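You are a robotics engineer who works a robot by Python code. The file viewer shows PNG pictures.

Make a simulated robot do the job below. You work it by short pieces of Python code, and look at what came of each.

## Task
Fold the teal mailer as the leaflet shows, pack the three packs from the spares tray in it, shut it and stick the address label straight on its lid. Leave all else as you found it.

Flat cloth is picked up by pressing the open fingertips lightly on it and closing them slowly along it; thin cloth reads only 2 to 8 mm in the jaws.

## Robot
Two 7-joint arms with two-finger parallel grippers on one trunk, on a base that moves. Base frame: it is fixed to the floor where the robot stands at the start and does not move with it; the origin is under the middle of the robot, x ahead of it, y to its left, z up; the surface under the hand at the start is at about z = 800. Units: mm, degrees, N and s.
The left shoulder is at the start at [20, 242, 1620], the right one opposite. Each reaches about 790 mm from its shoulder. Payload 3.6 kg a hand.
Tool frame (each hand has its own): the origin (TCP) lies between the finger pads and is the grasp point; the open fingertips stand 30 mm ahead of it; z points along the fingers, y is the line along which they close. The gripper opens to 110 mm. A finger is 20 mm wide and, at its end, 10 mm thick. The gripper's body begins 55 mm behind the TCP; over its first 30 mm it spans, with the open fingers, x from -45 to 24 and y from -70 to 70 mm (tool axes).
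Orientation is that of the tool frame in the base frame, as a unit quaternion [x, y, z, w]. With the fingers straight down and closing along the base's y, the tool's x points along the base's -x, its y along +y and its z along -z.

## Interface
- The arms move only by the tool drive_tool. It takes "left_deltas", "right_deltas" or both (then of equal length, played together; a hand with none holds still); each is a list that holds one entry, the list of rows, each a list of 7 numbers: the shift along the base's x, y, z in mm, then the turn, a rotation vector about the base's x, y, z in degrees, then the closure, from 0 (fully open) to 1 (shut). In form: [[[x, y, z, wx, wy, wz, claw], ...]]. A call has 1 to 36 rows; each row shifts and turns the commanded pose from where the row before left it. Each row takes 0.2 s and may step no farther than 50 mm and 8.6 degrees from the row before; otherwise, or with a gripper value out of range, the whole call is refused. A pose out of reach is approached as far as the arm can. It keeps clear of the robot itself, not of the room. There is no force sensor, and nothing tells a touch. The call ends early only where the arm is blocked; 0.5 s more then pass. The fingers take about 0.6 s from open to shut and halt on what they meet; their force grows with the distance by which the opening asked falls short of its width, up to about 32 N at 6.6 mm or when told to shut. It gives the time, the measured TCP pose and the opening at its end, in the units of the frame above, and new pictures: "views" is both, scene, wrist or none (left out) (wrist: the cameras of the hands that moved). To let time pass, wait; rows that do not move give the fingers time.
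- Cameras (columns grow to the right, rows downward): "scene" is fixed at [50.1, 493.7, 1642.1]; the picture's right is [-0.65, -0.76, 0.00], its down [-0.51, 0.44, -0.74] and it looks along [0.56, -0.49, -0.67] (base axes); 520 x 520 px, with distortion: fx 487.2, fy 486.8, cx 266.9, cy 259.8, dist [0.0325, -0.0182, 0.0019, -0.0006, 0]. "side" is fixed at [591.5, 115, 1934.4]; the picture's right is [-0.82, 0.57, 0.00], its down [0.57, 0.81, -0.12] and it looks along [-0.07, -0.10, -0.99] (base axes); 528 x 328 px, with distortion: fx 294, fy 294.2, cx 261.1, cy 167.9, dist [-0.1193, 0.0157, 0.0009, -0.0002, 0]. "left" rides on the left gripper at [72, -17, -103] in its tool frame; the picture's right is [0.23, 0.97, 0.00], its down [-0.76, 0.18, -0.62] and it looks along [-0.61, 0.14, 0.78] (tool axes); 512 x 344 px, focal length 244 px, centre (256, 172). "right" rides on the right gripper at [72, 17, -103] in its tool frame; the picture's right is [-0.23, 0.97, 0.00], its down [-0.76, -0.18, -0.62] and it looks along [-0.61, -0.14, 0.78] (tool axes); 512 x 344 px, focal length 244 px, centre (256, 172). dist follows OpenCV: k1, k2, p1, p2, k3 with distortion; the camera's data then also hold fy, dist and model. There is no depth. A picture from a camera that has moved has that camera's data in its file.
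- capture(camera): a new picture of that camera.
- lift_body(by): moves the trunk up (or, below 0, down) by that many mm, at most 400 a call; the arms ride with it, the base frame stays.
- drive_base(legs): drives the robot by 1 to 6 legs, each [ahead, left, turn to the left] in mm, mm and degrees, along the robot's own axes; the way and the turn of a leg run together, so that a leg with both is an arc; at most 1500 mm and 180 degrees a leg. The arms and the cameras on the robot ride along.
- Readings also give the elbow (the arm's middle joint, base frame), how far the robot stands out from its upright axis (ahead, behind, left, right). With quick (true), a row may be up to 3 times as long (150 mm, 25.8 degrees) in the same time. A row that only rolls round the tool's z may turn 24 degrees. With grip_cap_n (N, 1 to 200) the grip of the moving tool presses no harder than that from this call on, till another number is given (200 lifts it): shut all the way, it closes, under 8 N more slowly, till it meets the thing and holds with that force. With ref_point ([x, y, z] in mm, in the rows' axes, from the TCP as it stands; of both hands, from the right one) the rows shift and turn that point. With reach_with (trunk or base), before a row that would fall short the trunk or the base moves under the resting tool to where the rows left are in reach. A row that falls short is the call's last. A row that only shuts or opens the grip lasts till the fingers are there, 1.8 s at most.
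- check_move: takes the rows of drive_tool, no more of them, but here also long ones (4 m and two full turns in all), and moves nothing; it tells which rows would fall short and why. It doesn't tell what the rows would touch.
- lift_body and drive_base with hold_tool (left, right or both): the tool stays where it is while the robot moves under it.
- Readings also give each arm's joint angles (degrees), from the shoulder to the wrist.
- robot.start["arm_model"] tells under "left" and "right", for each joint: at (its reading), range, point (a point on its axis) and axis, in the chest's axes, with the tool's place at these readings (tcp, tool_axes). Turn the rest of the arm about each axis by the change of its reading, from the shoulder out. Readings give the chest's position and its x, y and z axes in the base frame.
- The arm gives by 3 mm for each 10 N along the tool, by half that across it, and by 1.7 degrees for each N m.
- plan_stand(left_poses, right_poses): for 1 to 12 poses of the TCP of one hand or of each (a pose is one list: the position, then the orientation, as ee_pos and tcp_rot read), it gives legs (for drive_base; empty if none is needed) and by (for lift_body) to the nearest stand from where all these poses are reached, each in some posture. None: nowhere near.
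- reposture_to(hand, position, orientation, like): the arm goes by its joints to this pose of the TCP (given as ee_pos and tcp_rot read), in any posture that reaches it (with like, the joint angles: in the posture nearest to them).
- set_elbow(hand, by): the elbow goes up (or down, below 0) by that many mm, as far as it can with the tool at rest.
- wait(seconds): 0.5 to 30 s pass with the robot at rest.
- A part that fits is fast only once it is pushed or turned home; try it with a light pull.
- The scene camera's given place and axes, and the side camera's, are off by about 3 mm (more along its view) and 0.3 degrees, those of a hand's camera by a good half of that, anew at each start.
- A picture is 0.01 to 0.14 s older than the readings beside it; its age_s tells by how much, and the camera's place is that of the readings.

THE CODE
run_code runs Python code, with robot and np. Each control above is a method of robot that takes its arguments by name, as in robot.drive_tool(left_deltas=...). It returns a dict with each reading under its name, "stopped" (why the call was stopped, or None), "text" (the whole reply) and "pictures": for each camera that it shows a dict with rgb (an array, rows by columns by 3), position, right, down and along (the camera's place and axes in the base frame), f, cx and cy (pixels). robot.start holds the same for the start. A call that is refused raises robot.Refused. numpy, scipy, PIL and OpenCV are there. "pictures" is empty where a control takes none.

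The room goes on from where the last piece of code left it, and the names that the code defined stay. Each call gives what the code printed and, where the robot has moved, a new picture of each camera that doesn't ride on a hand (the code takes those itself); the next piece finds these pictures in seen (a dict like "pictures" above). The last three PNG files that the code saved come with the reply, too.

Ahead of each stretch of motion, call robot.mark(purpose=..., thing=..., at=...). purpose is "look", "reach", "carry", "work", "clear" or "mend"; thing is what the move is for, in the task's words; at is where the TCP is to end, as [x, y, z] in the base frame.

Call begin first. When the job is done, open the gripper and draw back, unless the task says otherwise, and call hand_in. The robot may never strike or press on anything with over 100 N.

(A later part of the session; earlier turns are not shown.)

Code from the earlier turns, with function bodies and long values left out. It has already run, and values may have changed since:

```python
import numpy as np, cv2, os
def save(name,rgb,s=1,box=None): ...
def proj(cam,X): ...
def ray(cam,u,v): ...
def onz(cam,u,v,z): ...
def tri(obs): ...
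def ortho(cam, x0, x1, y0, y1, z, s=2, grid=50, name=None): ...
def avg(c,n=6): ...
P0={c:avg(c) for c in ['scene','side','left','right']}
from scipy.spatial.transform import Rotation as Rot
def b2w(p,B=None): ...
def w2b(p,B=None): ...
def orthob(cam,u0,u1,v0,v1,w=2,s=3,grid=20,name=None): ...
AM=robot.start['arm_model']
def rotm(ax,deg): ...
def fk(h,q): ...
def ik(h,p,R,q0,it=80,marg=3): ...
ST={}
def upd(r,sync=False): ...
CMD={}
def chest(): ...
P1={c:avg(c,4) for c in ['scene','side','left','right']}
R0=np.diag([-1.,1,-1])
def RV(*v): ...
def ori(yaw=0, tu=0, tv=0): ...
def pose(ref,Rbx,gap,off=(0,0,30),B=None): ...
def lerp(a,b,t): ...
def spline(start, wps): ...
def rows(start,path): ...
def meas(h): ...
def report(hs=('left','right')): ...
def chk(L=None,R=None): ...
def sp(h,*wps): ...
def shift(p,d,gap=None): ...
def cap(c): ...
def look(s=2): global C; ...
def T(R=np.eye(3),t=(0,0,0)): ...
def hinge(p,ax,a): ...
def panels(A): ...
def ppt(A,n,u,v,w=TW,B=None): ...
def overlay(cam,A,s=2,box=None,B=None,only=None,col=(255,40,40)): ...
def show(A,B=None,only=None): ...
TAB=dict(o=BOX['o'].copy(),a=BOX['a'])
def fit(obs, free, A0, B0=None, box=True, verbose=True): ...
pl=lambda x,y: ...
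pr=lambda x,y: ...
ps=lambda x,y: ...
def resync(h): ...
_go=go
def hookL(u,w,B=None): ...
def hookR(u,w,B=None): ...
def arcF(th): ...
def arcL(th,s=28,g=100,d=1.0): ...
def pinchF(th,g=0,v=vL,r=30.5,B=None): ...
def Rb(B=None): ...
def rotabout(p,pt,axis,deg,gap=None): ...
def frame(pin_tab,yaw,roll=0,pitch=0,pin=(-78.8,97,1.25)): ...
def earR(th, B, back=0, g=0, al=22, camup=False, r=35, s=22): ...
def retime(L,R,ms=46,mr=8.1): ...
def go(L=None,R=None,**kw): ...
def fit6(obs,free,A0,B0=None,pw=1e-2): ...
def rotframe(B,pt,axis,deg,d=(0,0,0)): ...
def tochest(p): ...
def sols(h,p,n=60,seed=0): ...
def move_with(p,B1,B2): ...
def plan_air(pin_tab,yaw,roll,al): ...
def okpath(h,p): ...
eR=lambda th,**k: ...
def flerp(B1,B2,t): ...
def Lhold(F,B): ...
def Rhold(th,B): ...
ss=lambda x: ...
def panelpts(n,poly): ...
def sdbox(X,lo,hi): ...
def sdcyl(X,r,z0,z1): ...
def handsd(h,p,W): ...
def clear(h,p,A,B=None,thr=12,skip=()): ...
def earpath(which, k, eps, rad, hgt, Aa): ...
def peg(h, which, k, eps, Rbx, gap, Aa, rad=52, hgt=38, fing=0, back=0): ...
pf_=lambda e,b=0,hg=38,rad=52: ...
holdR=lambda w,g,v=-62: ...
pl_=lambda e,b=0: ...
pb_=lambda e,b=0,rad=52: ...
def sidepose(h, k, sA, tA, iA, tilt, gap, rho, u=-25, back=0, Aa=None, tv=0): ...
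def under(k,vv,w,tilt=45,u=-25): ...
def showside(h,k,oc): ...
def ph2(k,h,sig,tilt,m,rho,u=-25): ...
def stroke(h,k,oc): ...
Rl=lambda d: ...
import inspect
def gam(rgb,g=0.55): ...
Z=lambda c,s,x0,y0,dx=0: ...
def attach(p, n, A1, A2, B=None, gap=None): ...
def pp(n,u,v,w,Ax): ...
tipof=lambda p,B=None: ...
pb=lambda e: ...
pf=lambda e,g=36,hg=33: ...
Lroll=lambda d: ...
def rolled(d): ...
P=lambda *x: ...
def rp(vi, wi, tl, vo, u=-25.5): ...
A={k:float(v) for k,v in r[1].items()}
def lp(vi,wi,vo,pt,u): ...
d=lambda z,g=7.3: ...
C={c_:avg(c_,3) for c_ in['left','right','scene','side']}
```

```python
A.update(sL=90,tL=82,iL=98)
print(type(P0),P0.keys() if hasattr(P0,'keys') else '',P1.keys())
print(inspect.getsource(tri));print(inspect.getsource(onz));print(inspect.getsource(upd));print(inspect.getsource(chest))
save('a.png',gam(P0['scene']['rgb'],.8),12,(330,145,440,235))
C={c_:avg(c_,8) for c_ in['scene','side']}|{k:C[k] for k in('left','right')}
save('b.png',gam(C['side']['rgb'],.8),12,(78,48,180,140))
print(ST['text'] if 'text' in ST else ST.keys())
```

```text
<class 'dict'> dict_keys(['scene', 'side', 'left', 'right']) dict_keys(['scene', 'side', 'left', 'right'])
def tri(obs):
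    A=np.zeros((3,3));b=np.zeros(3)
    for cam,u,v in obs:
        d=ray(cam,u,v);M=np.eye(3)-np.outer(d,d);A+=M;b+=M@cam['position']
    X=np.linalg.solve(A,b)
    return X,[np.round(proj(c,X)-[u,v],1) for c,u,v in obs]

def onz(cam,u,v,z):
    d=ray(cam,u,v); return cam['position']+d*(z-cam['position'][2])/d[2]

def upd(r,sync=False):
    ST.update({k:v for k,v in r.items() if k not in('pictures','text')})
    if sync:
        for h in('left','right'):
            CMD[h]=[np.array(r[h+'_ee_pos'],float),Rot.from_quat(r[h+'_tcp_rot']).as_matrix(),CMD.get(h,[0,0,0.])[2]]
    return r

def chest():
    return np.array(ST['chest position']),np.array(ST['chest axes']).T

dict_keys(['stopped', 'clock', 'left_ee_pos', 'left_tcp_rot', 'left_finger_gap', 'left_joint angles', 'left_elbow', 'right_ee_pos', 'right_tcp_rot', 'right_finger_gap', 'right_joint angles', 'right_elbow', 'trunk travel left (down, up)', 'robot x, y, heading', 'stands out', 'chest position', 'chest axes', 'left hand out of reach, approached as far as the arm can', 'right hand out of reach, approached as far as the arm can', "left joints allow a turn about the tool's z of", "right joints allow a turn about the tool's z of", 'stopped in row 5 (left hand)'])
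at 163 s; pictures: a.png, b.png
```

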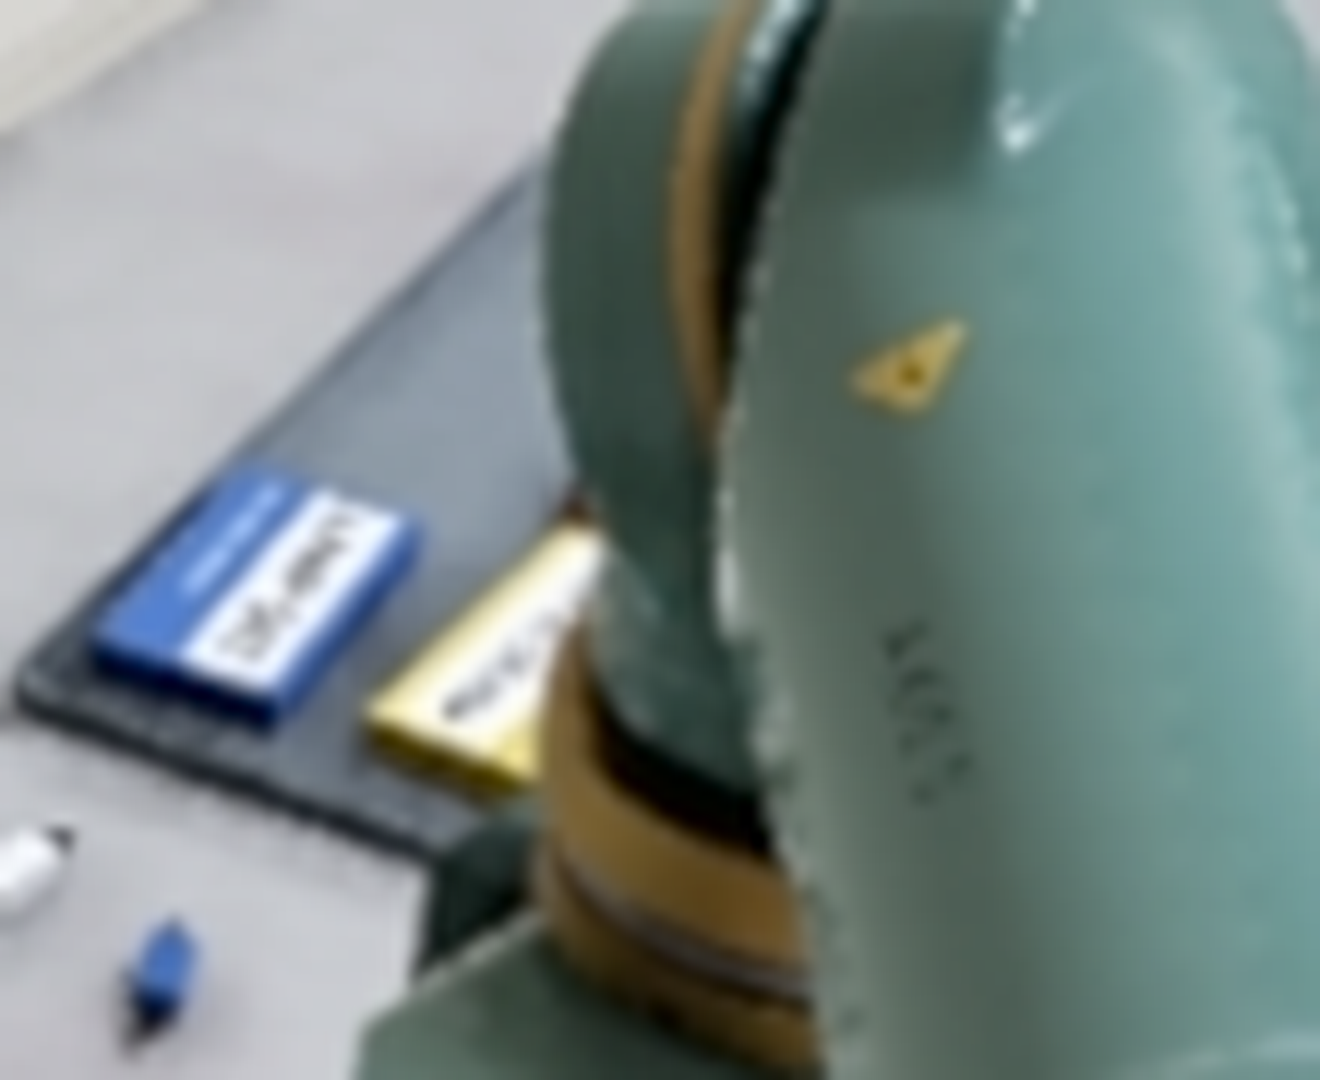

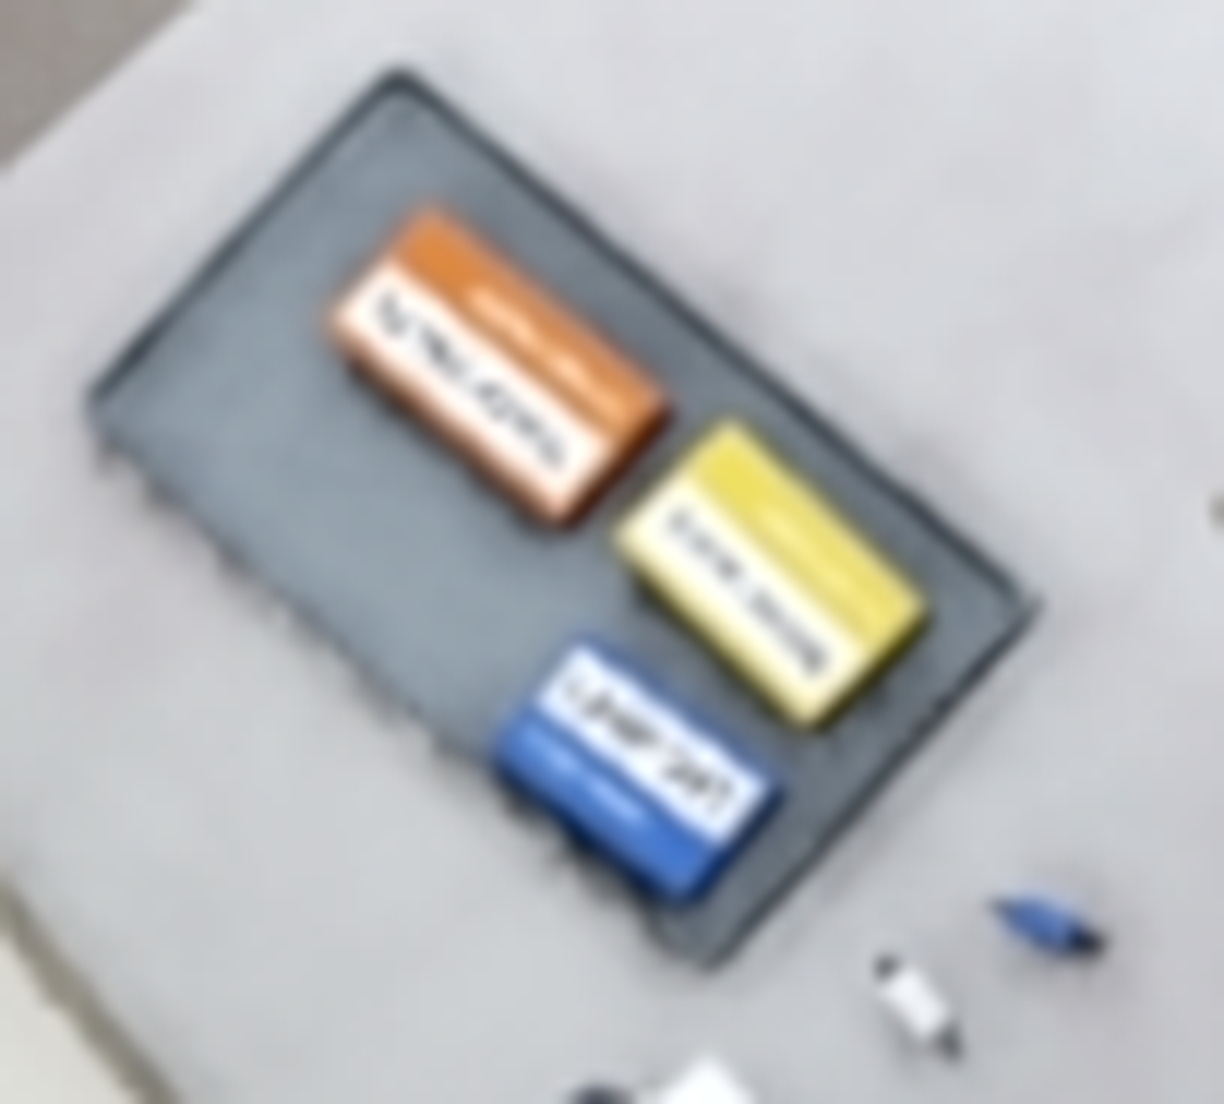

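```python
save('a.png',gam(C['scene']['rgb'],.8),12,(345,145,445,235))
save('b.png',gam(C['scene']['rgb'],.8),16,(250,160,330,230))
save('c.png',gam(C['side']['rgb'],.8),16,(100,125,165,190))
zt=lambda cam,s,x0,y0:(lambda x,y:(cam,(x+.5)/s-.5+x0,(y+.5)/s-.5+y0))
sd=zt(C['side'],12,78,48);s0=zt(P0['scene'],12,330,145)
T=lambda X:np.round(w2b(X,TAB),1)
for a,b in[((585,630),(425,520)),((782,785),(275,695)),((680,902),(88,635)),((492,750),(250,462)),((808,728),(365,712)),((612,535),(570,520))]:
    X,e=tri([sd(*a),s0(*b)]);print(T(X),e)
```

```text
[ 232.6 -439.4   13.3] [array([ 0. , -0.4]), array([-0.4,  0.1])]
[ 216.2 -345.7   16.7] [array([ 0. , -0.5]), array([-0.6,  0.1])]
[ 267.7 -340.7   13.5] [array([ 0. , -0.5]), array([-0.7,  0.1])]
[ 281.6 -430.1   13.8] [array([ 0.1, -0.8]), array([-1.1,  0.2])]
[ 197.1 -356.1   15. ] [array([ 0. , -0.5]), array([-0.7,  0.1])]
[ 203.6 -458.8   16. ] [array([ 0.1, -0.6]), array([-0.7,  0.2])]
at 163 s; pictures: a.png, b.png, c.png
```

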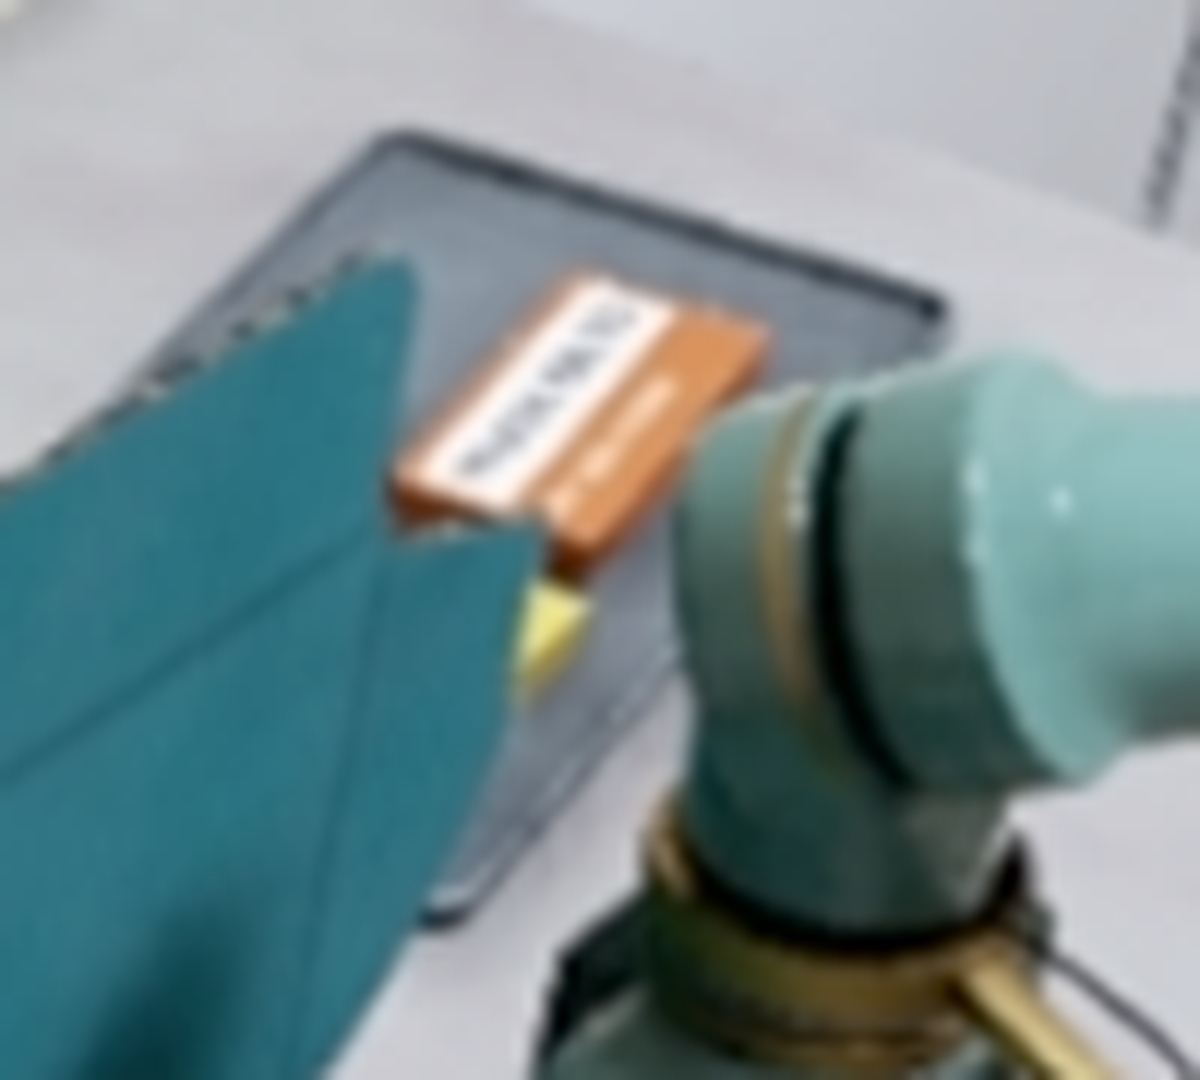

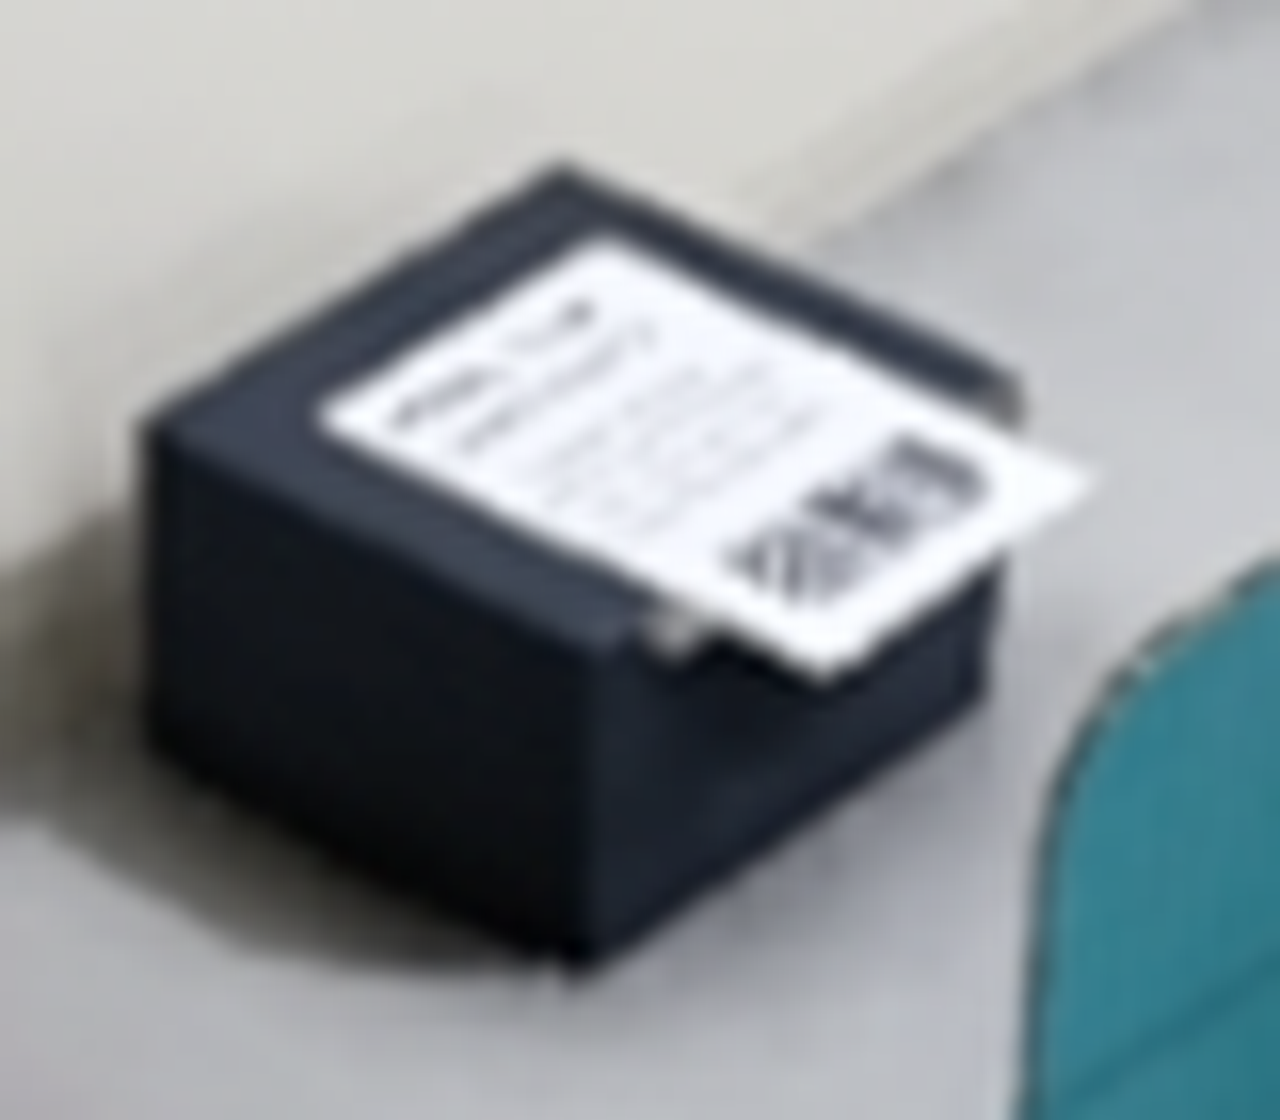

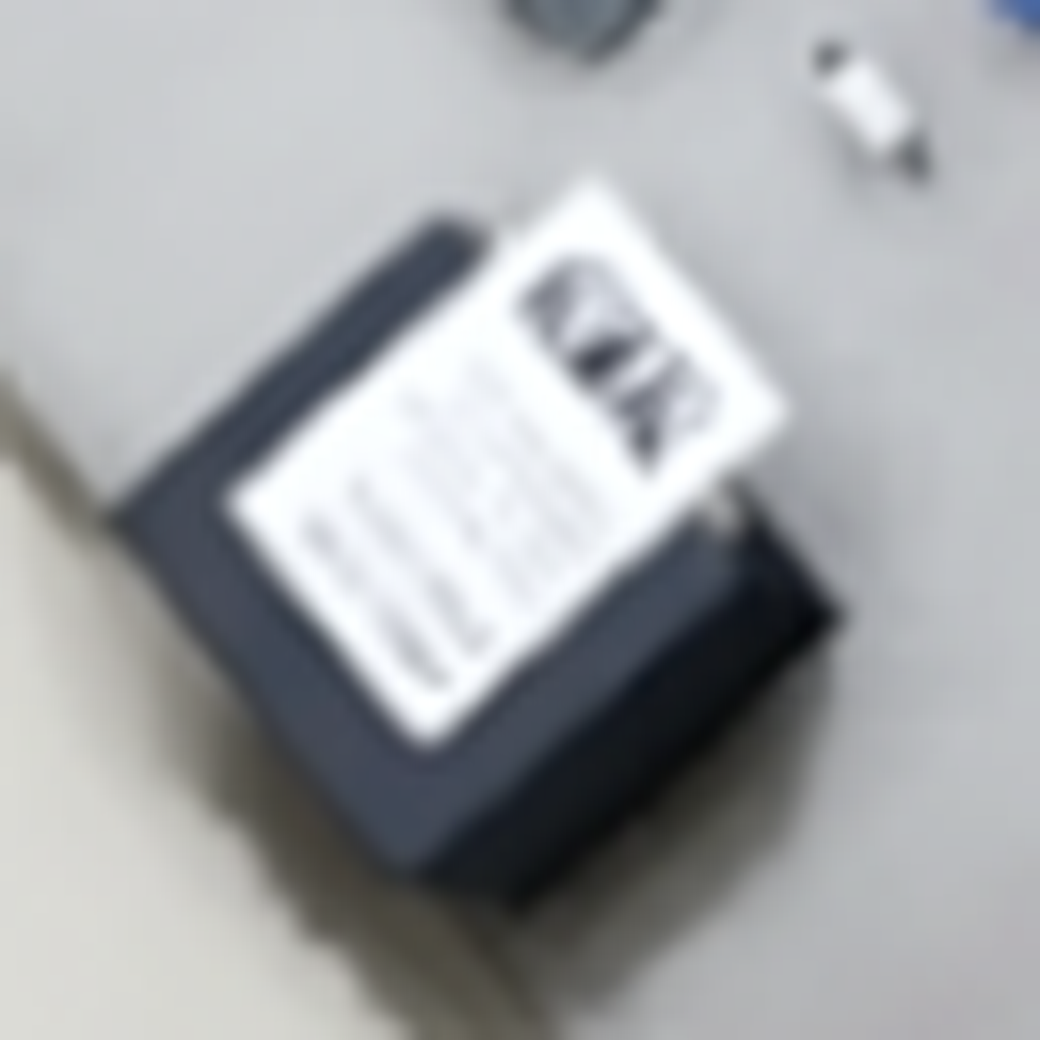

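```python
s1=zt(C['scene'],12,345,145);s2=zt(C['scene'],16,250,160);d2=zt(C['side'],16,100,125)
print('orange')
for a,b in[((430,202),(770,328)),((325,322),(580,268)),((558,525),(393,478))]:
    X,e=tri([sd(*a),s1(*b)]);print(T(X),e)
X,e=tri([sd(732,418),s1(595,597)]);print('yellow fr',T(X),e)
print('tray')
for a,b in[((398,68),(945,305)),((88,402),(398,130)),((1038,605),(438,920))]:
    X,e=tri([sd(*a),s1(*b)]);print(T(X),e)
X,e=tri([sd(712,968),s0(15,690)]);print(T(X),e)
PK={}
for n,pts in dict(blue=[(585,630),(782,785),(680,902),(492,750)],yellow=[(732,418),(928,605),(808,728),(612,535)],orange=[(430,202),(668,402),(558,525),(325,322)]).items():
    W=np.array([T(onz(*sd(*p),818)) for p in pts]);c_=W.mean(0);lg=(W[1]-W[0]+W[2]-W[3])/2;sh=(W[3]-W[0]+W[2]-W[1])/2
    print(n,W.tolist(),c_,np.linalg.norm(lg),np.linalg.norm(sh),np.degrees(np.arctan2(lg[1],lg[0]))-90,np.degrees(np.arctan2(sh[1],sh[0])));PK[n]=W
print('label')
LB=[]
for a,b in[((593,172),(1100,470)),((795,408),(822,680)),((428,750),(315,412)),((222,500),(603,235))]:
    X,e=tri([d2(*a),s2(*b)]);print(T(X),e);LB.append(T(X))
print('disp')
for a,b in[((110,520),(562,160)),((405,872),(145,420)),((745,575),(590,650)),((843,615),(585,975)),((450,215),(1020,385))]:
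    X,e=tri([d2(*a),s2(*b)]);print(T(X),e)
print({k:ST[k] for k in('robot x, y, heading','stands out','chest position','trunk travel left (down, up)','chest axes')})
```

```text
orange
[ 176.2 -605.3   15.2] [array([ 0. , -0.2]), array([-0.3,  0.1])]
[ 230.5 -598.2   14.7] [array([ 0. , -0.6]), array([-0.7,  0.2])]
[ 214.7 -477.1   14.5] [array([ 0.1, -0.8]), array([-1. ,  0.2])]
yellow fr [ 146.5 -461.5   16.8] [array([ 0.1, -0.5]), array([-0.7,  0.2])]
tray
[ 154.2 -665.6    3.3] [array([ 0. , -0.1]), array([-0.1,  0.1])]
[ 314.4 -646.7    4. ] [array([ 0. , -0.5]), array([-0.6,  0.2])]
[ 112.9 -338.8    4.2] [array([ 0. , -0.2]), array([-0.3,  0.1])]
[ 274.8 -320.     4.5] [array([ 0.1, -0.7]), array([-0.9,  0.2])]
blue [[233.1, -435.4, 18.0], [217.4, -343.7, 18.0], [268.6, -336.8, 18.0], [283.4, -425.0, 18.0]] [ 250.625 -385.225   18.   ] 91.23357386401125 51.48189001969526 9.622351449059735 9.672732076264532
yellow [[148.1, -459.1, 18.0], [140.9, -357.6, 18.0], [198.3, -353.0, 18.0], [205.1, -455.7, 18.0]] [ 173.1  -406.35   18.  ] 102.33967949920499 57.33968957013981 3.9220745507671495 4.000185760513132
orange [[176.7, -602.4, 18.0], [160.8, -479.9, 18.0], [216.7, -472.3, 18.0], [231.8, -593.8, 18.0]] [ 196.5 -537.1   18. ] 122.98068954108199 56.08796662386683 7.240590129645014 8.303462731363043
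label
[ 283.6 -263.2   75.7] [array([ 0. , -0.5]), array([-0.6,  0.1])]
[ 284.9 -187.3   70.7] [array([ 0. , -0.3]), array([-0.4,  0.1])]
[ 399.4 -185.    76.4] [array([ 0. , -0.7]), array([-0.9,  0.1])]
[ 400.  -266.6   74.1] [array([ 0. , -0.7]), array([-0.8,  0.1])]
disp
[ 423.8 -283.1   72.8] [array([ 0. , -0.7]), array([-0.9,  0.1])]
[ 423.2 -167.6   73.1] [array([ 0. , -0.5]), array([-0.6,  0.1])]
[ 318.2 -164.5   73.5] [array([ 0. , -0.5]), array([-0.6,  0.1])]
[ 319.9 -167.8    1.1] [array([ 0. , -0.5]), array([-0.7,  0.1])]
[ 316.5 -283.2   69.3] [array([ 0. , -0.6]), array([-0.8,  0.1])]
{'robot x, y, heading': [36.1, -210.3, 7.7], 'stands out': [491.0, 288.0, 421.0, 470.0], 'chest position': [81.3, -205.7, 1210.3], 'trunk travel left (down, up)': [-324.0, 439.0], 'chest axes': [[0.9828, 0.1337, -0.1271], [-0.1348, 0.9909, 0.0001], [0.1259, 0.0171, 0.9919]]}
at 163 s; pictures: none, as the robot has not moved
```

```python
def q7(p): return [float(x) for x in np.r_[p[0],Rot.from_matrix(p[1]).as_quat()]]
PKc=dict(blue=(250,-388,9.6),yellow=(172.5,-409,4),orange=(196,-539,7.7))
def pick(n,lean=0,w=5,gap=75,yaw=90):
    u,v,a=PKc[n]
    return pose([u,v,w],RV(0,0,a+yaw)@RV(0,lean,0)@R0,gap,B=TAB)
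def place(v,lean=0,w=5,u=3,gap=0): return pose([u,v,w],RV(0,lean,0)@R0,gap)
for lean in(0,15,30):
    ps_=[pick(n,lean) for n in PKc]+[pick(n,lean,110) for n in PKc]+[place(v,-10,w) for v in(65,-70) for w in(5,110)]
    print(lean,robot.plan_stand(right_poses=[q7(p) for p in ps_])['text'])
bl=pose([250,-388,5],RV(0,0,9.6)@RV(0,-30,0)@R0,105,B=TAB)
for nm,ps_ in dict(y=[pick('yellow')],o=[pick('orange')],b=[pick('blue')],bl=[bl],all=[pick('yellow'),pick('orange'),bl,place(65,-10),place(-70,-10)]).items():
    print(nm,robot.plan_stand(right_poses=[q7(p) for p in ps_])['text'])
print(robot.start['text'][:3000])
```

```text
0 legs: [[0.0, -225.0, 0.0], [0.0, 0.0, 30.0]]
by: -200.0
15 legs: [[0.0, -150.0, 0.0], [0.0, 0.0, 30.0]]
by: -200.0
30 legs: [[0.0, -150.0, 0.0], [0.0, 0.0, 30.0]]
by: -200.0
y legs: [[0.0, -75.0, 0.0], [0.0, 0.0, 15.0]]
by: -200.0
o legs: [[0.0, -300.0, 0.0], [0.0, 0.0, 15.0]]
by: -200.0
b legs: [[0.0, -225.0, 0.0], [0.0, 0.0, 30.0]]
by: -200.0
bl legs: []
by: -300.0
all legs: [[0.0, -150.0, 0.0], [0.0, 0.0, 15.0]]
by: -200.0
clock: 0.0
left_ee_pos: [348.6, -6.6, 1115.9]
left_tcp_rot: [0.0, 1.0, 0.0, 0.0]
left_finger_gap: 110.0
left_joint angles: [18.4, -5.8, -44.2, 72.8, 44.0, -109.6, 79.2]
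left_elbow: [136.3, 190.1, 1334.9]
right_ee_pos: [352.7, -267.6, 1092.5]
right_tcp_rot: [0.0, 1.0, 0.001, 0.0]
right_finger_gap: 110.3
right_joint angles: [2.6, 5.6, -1.6, 88.2, 41.4, -110.4, 37.2]
right_elbow: [63.0, -268.9, 1310.2]
trunk travel left (down, up): [-733.0, 30.0]
robot x, y, heading: [-2.0, -1.1, 0.1]
stands out: [410.0, 270.0, 301.0, 337.0]
chest position: [0.4, -1.5, 1620.0]
chest axes: [[1.0, 0.0, -0.0005], [0.0, 1.0, 0.0001], [0.0005, -0.0001, 1.0]]
at 163 s; pictures: scene, side
```

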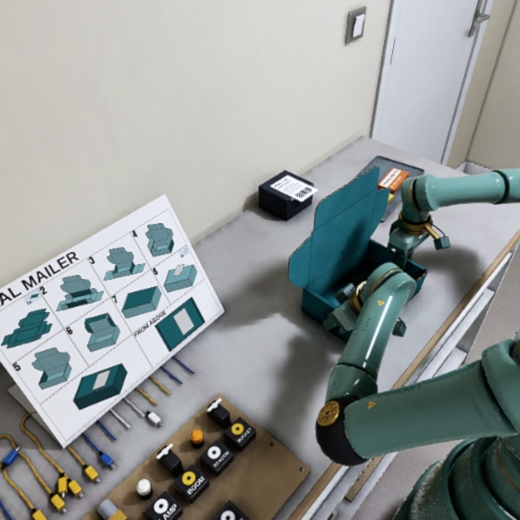

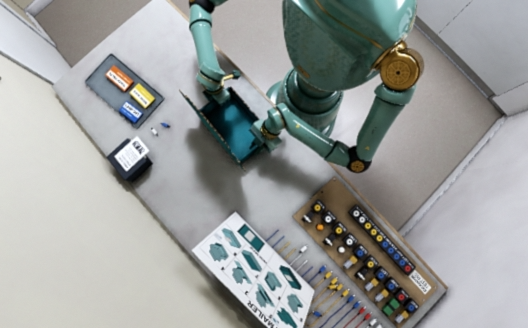

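```python
bx=ST['robot x, y, heading'];b0=w2b([bx[0],bx[1],800],TAB);h0=bx[2]-TAB['a'];print(b0,h0)
print(np.array(AM['right']['range']).tolist())
def chest_at(ub,vb,hd,dz=0):
    c,Rc=chest();bx=ST['robot x, y, heading'];o=np.array([bx[0],bx[1],0]);R=RV(0,0,hd+TAB['a']-bx[2]);n=b2w([ub,vb,0],TAB)*[1,1,0]
    return n+R@(c-o)+[0,0,dz],R@Rc
def track(h,ps_,ch,q0=None,verbose=True):
    q=np.array(ST[h+'_joint angles'],float) if q0 is None else q0;c,Rc=ch
    for p in ps_:
        q,e=ik(h,Rc.T@(p[0]-c),Rc.T@p[1],q,marg=3)
        if verbose: print(np.round(q),round(float(e),1),'elb',np.round(w2b(c+Rc@fk(h,q)[2][3],TAB)))
    return q
BN=dict(o=b2w([35,-42,0],TAB),a=TAB['a'])
pk=lambda n,yaw,lean,w,gap,off=0:pose([PKc[n][0]+off*np.sin(np.radians(PKc[n][2])),PKc[n][1]-off*np.cos(np.radians(PKc[n][2])),w],RV(0,0,PKc[n][2]+yaw)@RV(0,lean,0)@R0,gap,B=TAB)
pl_=lambda u,v,w,yaw,lean:pose([u,v,w],RV(0,0,yaw)@RV(0,lean,0)@R0,0,B=BN)
ch=chest_at(b0[0],-215,38)
track('right',[pk('yellow',90,0,120,75),pk('yellow',90,0,6,75),pl_(-30,-280,120,90,0),pl_(-24,-33,120,90,0),pl_(-24,-33,6,90,0),pl_(-24,-33,120,90,0),pl_(-30,-280,120,40,-10),pk('blue',0,-20,10,104),pl_(-20,-280,120,0,-20),pl_(41,-33,10,0,-20),pl_(-30,-280,120,60,-10),pk('orange',90,-8,6,75,10),pl_(-30,-280,120,40,-8),pl_(0,64,120,0,-8),pl_(0,64,6,0,-8)],ch)
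```

```text
[-479.53103159    2.1552256     0.        ] -0.39999999999999947
[[-66.0, 170.0], [-23.0, 147.0], [-147.0, 147.0], [2.0, 144.0], [-164.0, 164.0], [-164.0, 164.0], [-172.0, 172.0]]
[ 35.  85. -36.  92. 116. -99. -20.] 0.0 elb [ -55. -584.  379.]
[ 29.  75. -40.  83. 102. -85. -29.] 0.0 elb [ -51. -565.  325.]
[ 28.  91. -36. 133. 108. -94.  19.] 0.1 elb [ -65. -596.  404.]
[  60.   35.  -53.  104.  117. -140.   56.] 0.0 elb [  -3. -353.  260.]
[  42.   27.  -43.   95.   89. -129.   36.] 0.0 elb [ -61. -352.  183.]
[  57.   33.  -48.  104.  118. -146.   59.] 0.1 elb [ -10. -348.  247.]
[  8. 107. -28. 139.  88. -62.  67.] 0.0 elb [ -73. -589.  488.]
[ 20.  66. -21.  81.  77. -73.  52.] 0.2 elb [ -62. -553.  280.]
[-11.  96.  -5. 141.  82. -86. 124.] 15.1 elb [ -58. -587.  429.]
[-63. 144.  33. 109.  77. -46. 133.] 69.2 elb [  27. -344.  473.]
[ -6. 122. -23. 137.  88. -38.  40.] 0.1 elb [ -63. -541.  553.]
[ 18.  80. -34.  56. 125. -77. -72.] 0.1 elb [ -62. -584.  343.]
[-18. 138. -20. 138.  78. -24.  71.] 0.2 elb [ -50. -462.  599.]
[-63. 144.  54. 104. 107. -61. 120.] 75.9 elb [  24. -338.  482.]
[-63. 144.  39. 107.  92. -40. 119.] 128.1 elb [  26. -342.  476.]
at 163 s; pictures: none, as the robot has not moved
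```

```python
def swivel(h,p,ch,n=24,seed=0):
    c,Rc=ch;lim=np.array(AM[h]['range']);rng=np.random.default_rng(seed);out=[]
    for i in range(n):
        q0=np.clip(np.array([45,45,-50,100,95,-110,60])+rng.normal(0,[25,30,25,15,25,20,50]),lim[:,0]+4,lim[:,1]-4)
        q,e=ik(h,Rc.T@(p[0]-c),Rc.T@p[1],q0,marg=3,it=50)
        if e<1 and q[5]<0: out.append(np.r_[q,w2b(c+Rc@fk(h,q)[2][3],TAB),np.minimum(q-lim[:,0],lim[:,1]-q).min()])
    return np.array(out)
poses=dict(py=pk('yellow',90,0,6,75),pb=pk('blue',0,-20,10,104),po=pk('orange',90,-8,6,75,10),via=pl_(-10,-280,115,40,-5),viab=pl_(10,-280,115,0,-15),yup=pl_(-24,-33,110,90,0),y=pl_(-24,-33,6,90,0),bup=pl_(30,-33,110,0,-20),b=pl_(41,-33,10,0,-20),oup=pl_(0,64,110,0,-8),o=pl_(0,64,6,0,-8))
for vb,hd in[(-215,38),(-250,30),(-230,26)]:
    ch=chest_at(b0[0],vb,hd);print(vb,hd)
    for k,p in poses.items():
        s=swivel('right',p,ch,14)
        if len(s): b=s[s[:,-1].argmax()];print('  ',k,len(s),np.round(b))
        else: print('  ',k,'none')
```

```text
-215 38
   py 14 [  17.   68.  -19.   83.   98.  -95.  -27.  -65. -562.  289.   61.]
   pb 14 [  39.   75.  -53.   81.   83.  -61.   55.  -42. -555.  328.   63.]
   po 14 [   9.   60.   16.   56.   97. -106.  -63.  -86. -562.  258.   54.]
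   via 14 [   9.   96.  -22.  132.  100.  -79.   63.  -66. -595.  433.   12.]
   viab 14 [  -5.   94.   -9.  135.   87.  -86.  115.  -62. -593.  417.    9.]
   yup 14 [  79.   42.  -80.  103.  112. -111.   44.   26. -364.  333.   41.]
   y 14 [  65.   38.  -78.   95.   95. -100.   35.    4. -361.  272.   49.]
   bup 14 [  82.   41.  -87.  106.   93. -111.  140.   28. -361.  342.   32.]
   b 14 [  47.   31.  -54.   96.   68. -116.  123.  -42. -361.  203.   48.]
   oup 14 [  87.   24.  -90.   83.  106. -104.  131.   14. -266.  358.   41.]
   o 14 [  73.   20.  -85.   74.   90.  -96.  123.  -11. -261.  285.   43.]
-250 30
   py 14 [  49.   58.  -50.   76.   97.  -97.  -23.  -57. -577.  282.   67.]
   pb 14 [  47.   54.  -45.   74.   75.  -78.   56.  -58. -564.  266.   70.]
   po 14 [  36.   62.  -27.   56.  104.  -96.  -58.  -81. -610.  281.   54.]
   via 14 [  41.   63.  -38.  124.  108. -120.   79.  -75. -607.  287.   20.]
   viab 14 [  33.   56.  -30.  127.   98. -133.  124.  -86. -591.  250.   17.]
   yup 14 [  81.   23.  -81.   86.  112. -111.   39.   -5. -364.  331.   46.]
   y 14 [  69.   19.  -80.   77.   95. -102.   28.  -31. -359.  267.   42.]
   bup 14 [  84.   23.  -88.   90.   93. -109.  133.   -3. -364.  338.   39.]
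   b 14 [  69.   19.  -82.   78.   74.  -99.  122.  -31. -359.  266.   42.]
   oup 14 [  87.    3.  -89.   60.  105. -103.  119.  -41. -263.  355.   26.]
   o 14 [  75.   -2.  -85.   47.   89.  -92.  109.  -73. -249.  290.   21.]
-230 26
   py 14 [  55.   54.  -56.   72.   98.  -97.  -26.  -66. -563.  283.   66.]
   pb 14 [  45.   45.  -35.   69.   70.  -84.   49.  -78. -538.  240.   67.]
   po 14 [  41.   43.    5.   49.   77. -116.  -62.  -86. -546.  234.   47.]
   via 14 [  43.   59.  -40.  122.  109. -122.   76.  -92. -600.  280.   22.]
   viab 14 [  34.   51.  -29.  125.   99. -136.  121. -108. -579.  234.   19.]
   yup 14 [  81.   20.  -82.   85.  111. -112.   37.  -17. -363.  329.   43.]
   y 14 [  69.   17.  -80.   76.   95. -102.   26.  -43. -357.  266.   40.]
   bup 14 [  83.   20.  -88.   89.   92. -108.  130.  -15. -364.  337.   42.]
   b 14 [  69.   17.  -82.   77.   74.  -99.  119.  -43. -357.  265.   40.]
   oup 14 [  87.    1.  -89.   59.  105. -102.  117.  -50. -261.  355.   24.]
   o 14 [  74.   -5.  -85.   46.   88.  -92.  107.  -82. -247.  290.   18.]
at 163 s; pictures: none, as the robot has not moved
```

```python
look();show(A)
obs=[(*pl(760,357),'F',-151.3,119.3,1.25),(*pl(786,398),'sL',-78.5,195,1.25),(*pr(558,82),'F',-151.3,-119.3,1.25),(*pr(541,126),'sR',-78.5,-195,1.25),(*ps(326,322),'wL',277,176),(*ps(628,116),'wR',277,-176),(*ps(373,421),'B',151.3,119.3),(*ps(562,268),'B',151.3,-115)]
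r=fit(obs,['F','B'],A)
```

```text
Traceback (most recent call last):
  File "code16", line 44, in show
    Image.fromarray(overlay(C['left'],A,2.5,(0,0,512,260),B,only)).save('a.png');Image.fromarray(overlay(C['right'],A,2.5,(0,0,512,260),B,only)).save('b.png')
                    ~~~~~~~^^^^^^^^^^^^^^^^^^^^^^^^^^^^^^^^^^^^^^
  File "code16", line 34, in overlay
    for n,(M,poly) in panels(A).items():
                      ~~~~~~^^^
  File "code16", line 14, in panels
    M=hinge([s*HB,0,TW],[0,-s,0],g(n))
  File "code16", line 6, in hinge
    R=rotm(ax,a);p=np.array(p,float);return T(R,p-R@p)
                                            ~^^^^^^^^^
TypeError: <lambda>() takes 1 positional argument but 2 were given
at 163 s; pictures: a.png, b.png, c.png
```

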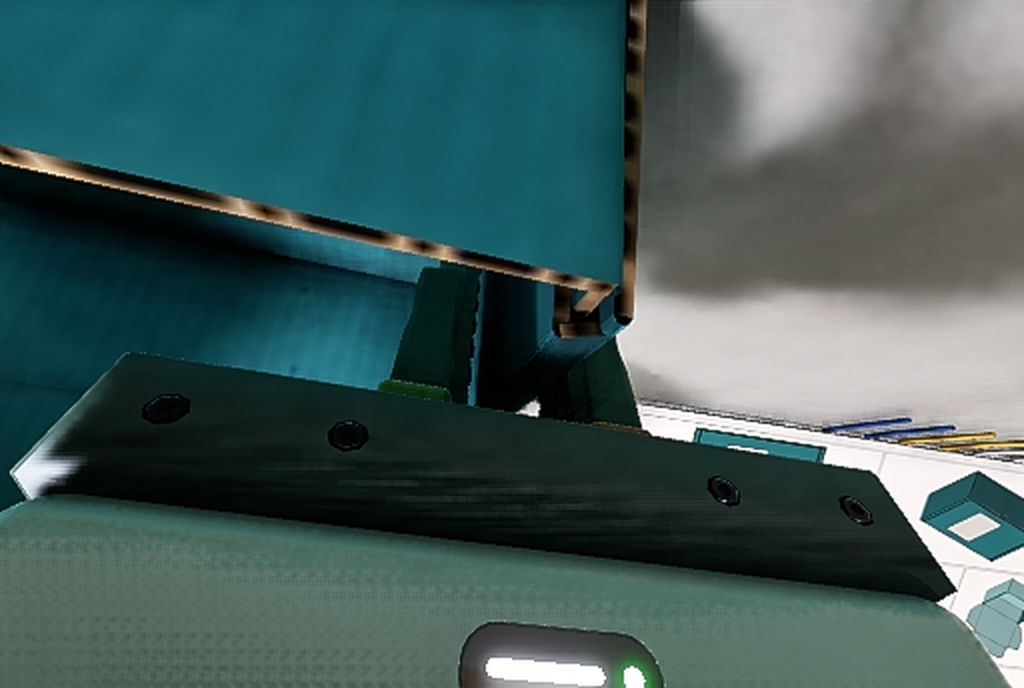

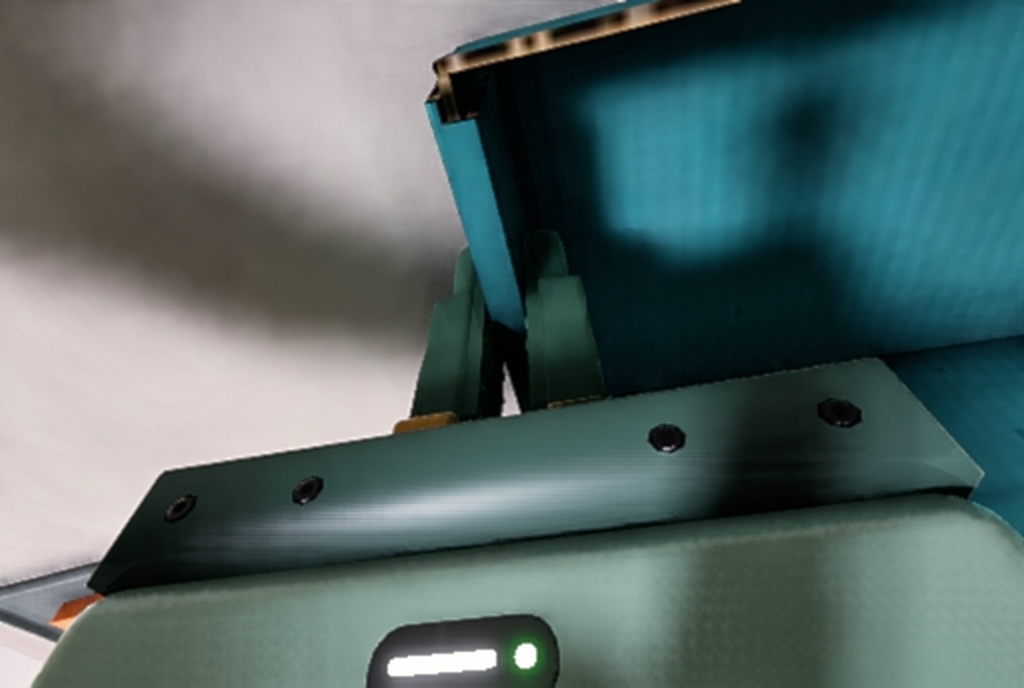

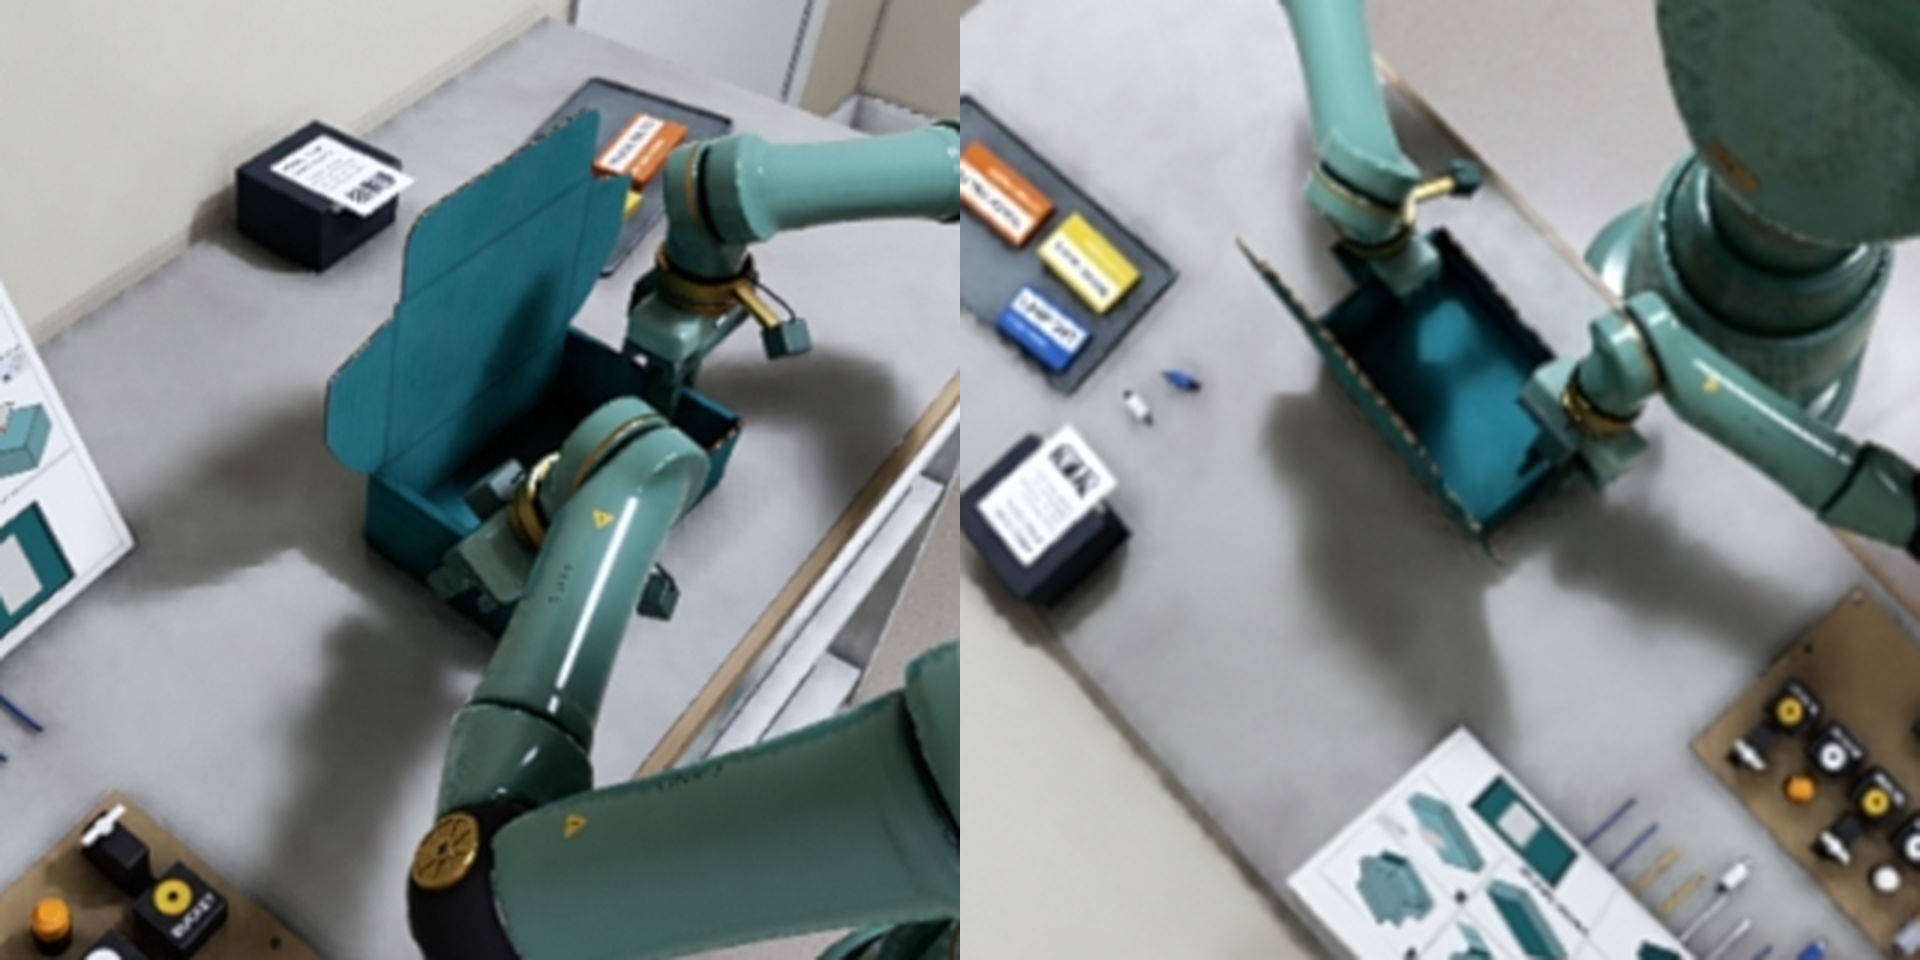

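```python
def T(R,t):
    M=np.eye(4);M[:3,:3]=R;M[:3,3]=t;return M
TT=lambda X:np.round(w2b(X,TAB),1)
import dis
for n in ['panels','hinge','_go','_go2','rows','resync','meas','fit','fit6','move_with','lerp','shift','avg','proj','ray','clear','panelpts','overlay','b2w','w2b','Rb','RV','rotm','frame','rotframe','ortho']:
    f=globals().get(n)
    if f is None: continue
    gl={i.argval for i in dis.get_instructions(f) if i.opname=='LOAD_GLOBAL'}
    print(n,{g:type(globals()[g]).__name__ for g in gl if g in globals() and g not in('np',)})
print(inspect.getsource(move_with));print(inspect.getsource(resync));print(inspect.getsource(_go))
r=fit(obs:=[(*pl(760,357),'F',-151.3,119.3,1.25),(*pl(786,398),'sL',-78.5,195,1.25),(*pr(558,82),'F',-151.3,-119.3,1.25),(*pr(541,126),'sR',-78.5,-195,1.25),(*ps(326,322),'wL',277,176),(*ps(628,116),'wR',277,-176),(*ps(373,421),'B',151.3,119.3),(*ps(562,268),'B',151.3,-115)],['F','B'],A)
```

```text
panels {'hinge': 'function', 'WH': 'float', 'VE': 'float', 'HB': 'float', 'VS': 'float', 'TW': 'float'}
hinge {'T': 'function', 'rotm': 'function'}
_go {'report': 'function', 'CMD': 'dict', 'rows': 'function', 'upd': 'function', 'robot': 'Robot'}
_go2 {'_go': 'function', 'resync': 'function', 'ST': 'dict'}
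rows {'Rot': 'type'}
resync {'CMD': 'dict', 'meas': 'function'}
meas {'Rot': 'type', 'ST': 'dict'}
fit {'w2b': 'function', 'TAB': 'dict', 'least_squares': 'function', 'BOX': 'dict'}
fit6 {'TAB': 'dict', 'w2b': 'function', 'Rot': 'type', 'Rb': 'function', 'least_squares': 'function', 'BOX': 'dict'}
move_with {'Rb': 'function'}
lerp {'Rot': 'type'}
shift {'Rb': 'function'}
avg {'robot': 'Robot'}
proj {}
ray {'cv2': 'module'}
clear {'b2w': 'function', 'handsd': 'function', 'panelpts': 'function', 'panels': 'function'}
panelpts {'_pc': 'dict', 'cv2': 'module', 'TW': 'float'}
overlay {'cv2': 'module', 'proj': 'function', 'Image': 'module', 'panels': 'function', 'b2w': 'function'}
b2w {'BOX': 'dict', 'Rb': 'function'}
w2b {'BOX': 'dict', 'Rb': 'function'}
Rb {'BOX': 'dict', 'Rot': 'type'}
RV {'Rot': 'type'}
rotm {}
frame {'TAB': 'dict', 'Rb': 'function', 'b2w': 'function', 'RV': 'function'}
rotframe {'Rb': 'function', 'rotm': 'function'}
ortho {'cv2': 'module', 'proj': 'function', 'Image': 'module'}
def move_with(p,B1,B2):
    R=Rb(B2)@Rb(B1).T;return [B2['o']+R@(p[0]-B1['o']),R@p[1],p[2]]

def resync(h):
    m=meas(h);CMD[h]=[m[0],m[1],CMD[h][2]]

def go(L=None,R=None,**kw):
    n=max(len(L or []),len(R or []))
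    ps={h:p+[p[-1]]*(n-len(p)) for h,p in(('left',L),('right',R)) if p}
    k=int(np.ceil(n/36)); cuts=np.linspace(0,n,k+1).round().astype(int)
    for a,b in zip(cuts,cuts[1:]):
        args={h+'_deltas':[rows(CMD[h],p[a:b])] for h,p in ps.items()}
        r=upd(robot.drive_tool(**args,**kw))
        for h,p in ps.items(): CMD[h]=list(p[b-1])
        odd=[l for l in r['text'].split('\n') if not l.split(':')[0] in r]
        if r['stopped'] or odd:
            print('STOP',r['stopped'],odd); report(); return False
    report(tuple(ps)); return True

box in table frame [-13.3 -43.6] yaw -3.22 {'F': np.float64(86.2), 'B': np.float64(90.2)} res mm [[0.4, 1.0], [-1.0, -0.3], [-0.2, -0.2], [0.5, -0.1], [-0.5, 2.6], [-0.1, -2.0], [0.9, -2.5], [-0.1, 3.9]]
at 163 s; pictures: none, as the robot has not moved
```

```python
BOX=r[0];A={k:float(v) for k,v in r[1].items()}
def basefr(ub,vb,hd): return dict(o=b2w([ub,vb,0],TAB),a=TAB['a']+hd)
def basenow():
    bx=ST['robot x, y, heading'];return dict(o=np.array([bx[0],bx[1],800.]),a=bx[2])
SA=basefr(-480,-220,27);S0=basenow()
cL=CMD['left'];cR=CMD['right']
along=lambda p,dz,g=None:[p[0]+p[1][:,2]*dz,p[1],p[2] if g is None else 1-g/110.]
Lpark=pose([-100,215,215],RV(0,0,-35)@RV(0,-18,0)@R0,30,B=TAB)
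Lp=sp('left',(along(cL,-25,27),2),(along(cL,-85,30),2),(Lpark,8))
r_un=shift(cR,[0,0,4.2]);r_end=move_with(r_un,BOX,BN)
Yup=pk('yellow',90,0,105,76)
pre=move_with(Yup,SA,S0);print(tipof(pre,TAB))
Rp=[cR,cR,r_un]+spline(r_un,[(r_end,5)])
r_op=shift(r_end,[0,0,2],28);r_up=shift(r_end,[0,0,62],32)
r_via=lerp(r_up,pre,0.45);r_via[0]=r_via[0]+Rb(TAB)@[-15,0,12]
Rp2=spline(r_end,[(r_op,2),(r_up,3),(r_via,5),(pre,6)])
for p in Rp2: print(tipof(p,TAB),clear('right',p,A,BN,thr=20))
print([clear('left',p,A,thr=8) for p in Lp])
chk(Lp,Rp+Rp2)
for f in(0,.25,.5,.75,1):
    S=basefr(-480-18*np.sin(np.pi*f),2-222*f,27*f);print(tipof(move_with(pre,S0,S),TAB),tipof(move_with(Lpark,S0,S),TAB),clear('right',move_with(pre,S0,S),A,BN,thr=60),clear('left',move_with(Lpark,S0,S),A,BN,thr=60))
def leg(S1,S2):
    d=(S2['o']-S1['o'])@Rb(S1);th=S2['a']-S1['a'];v=RV(0,0,-th/2)@d/np.sinc(th/360);return [float(v[0]),float(v[1]),float(th)]
print(leg(S0,SA))
```

```text
[  12.8 -465.9  105. ]
[  11.4 -158.7   38.3] f+/eFR:8 f-/eFR:3 f+/eBR:18 f-/eBR:18 f+/sR:11 f-/sR:-1 f+/tR:4 f-/tR:-1 f+/iR:4 f-/iR:6
[  11.4 -158.7   39.7] f+/eFR:15 f-/eFR:10 f+/sR:18 f-/sR:6 f+/tR:12 f-/tR:6 f+/iR:12 f-/iR:13
[  11.4 -158.7   54.9] f+/eFR:16 f-/eFR:11 f+/sR:19 f-/sR:7 f+/tR:13 f-/tR:7 f+/iR:13 f-/iR:14
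[  11.4 -158.7   82.2] f+/eFR:19 f-/eFR:16 f-/sR:11 f+/tR:16 f-/tR:11 f+/iR:16 f-/iR:17
[  11.4 -158.7   99.7] 
[  10.2 -168.7  104.6] 
[   7.4 -194.1  108.6] 
[   3.6 -228.4  111.6] 
[  -0.1 -264.9  113.4] 
[  -3.  -297.   114.1] 
[  -3.3 -328.7  113.4] 
[  -0.8 -365.3  111.7] 
[   3.3 -402.2  109.5] 
[   7.7 -434.4  107.4] 
[  11.3 -457.2  105.7] 
[  12.8 -465.9  105. ] 
['f-/eFL:8 f-/eBL:8 f+/sL:7 f+/tL:7 f-/tL:5 f-/iL:4', 'f-/tL:7 f-/iL:7', '', '', '', '', '', '', '', '', '', '']
left 24 max step 32.2 6.6
right 24 max step 37.1 7.8
every row is in reach
[  15.6 -462.6  105. ] [-102.   217.5  215. ]  
[  54.  -456.7  105. ] [-142.6  204.9  215. ]  
[  92.4 -445.1  105. ] [-180.7  188.8  215. ]  
[ 133.  -428.9  105. ] [-212.6  168.5  215. ]  
[ 172.5 -409.   105. ] [-241.   143.6  215. ]  
[-52.05778077811075, -218.16180212785312, 27.400000000000002]
at 163 s; pictures: scene, side
```

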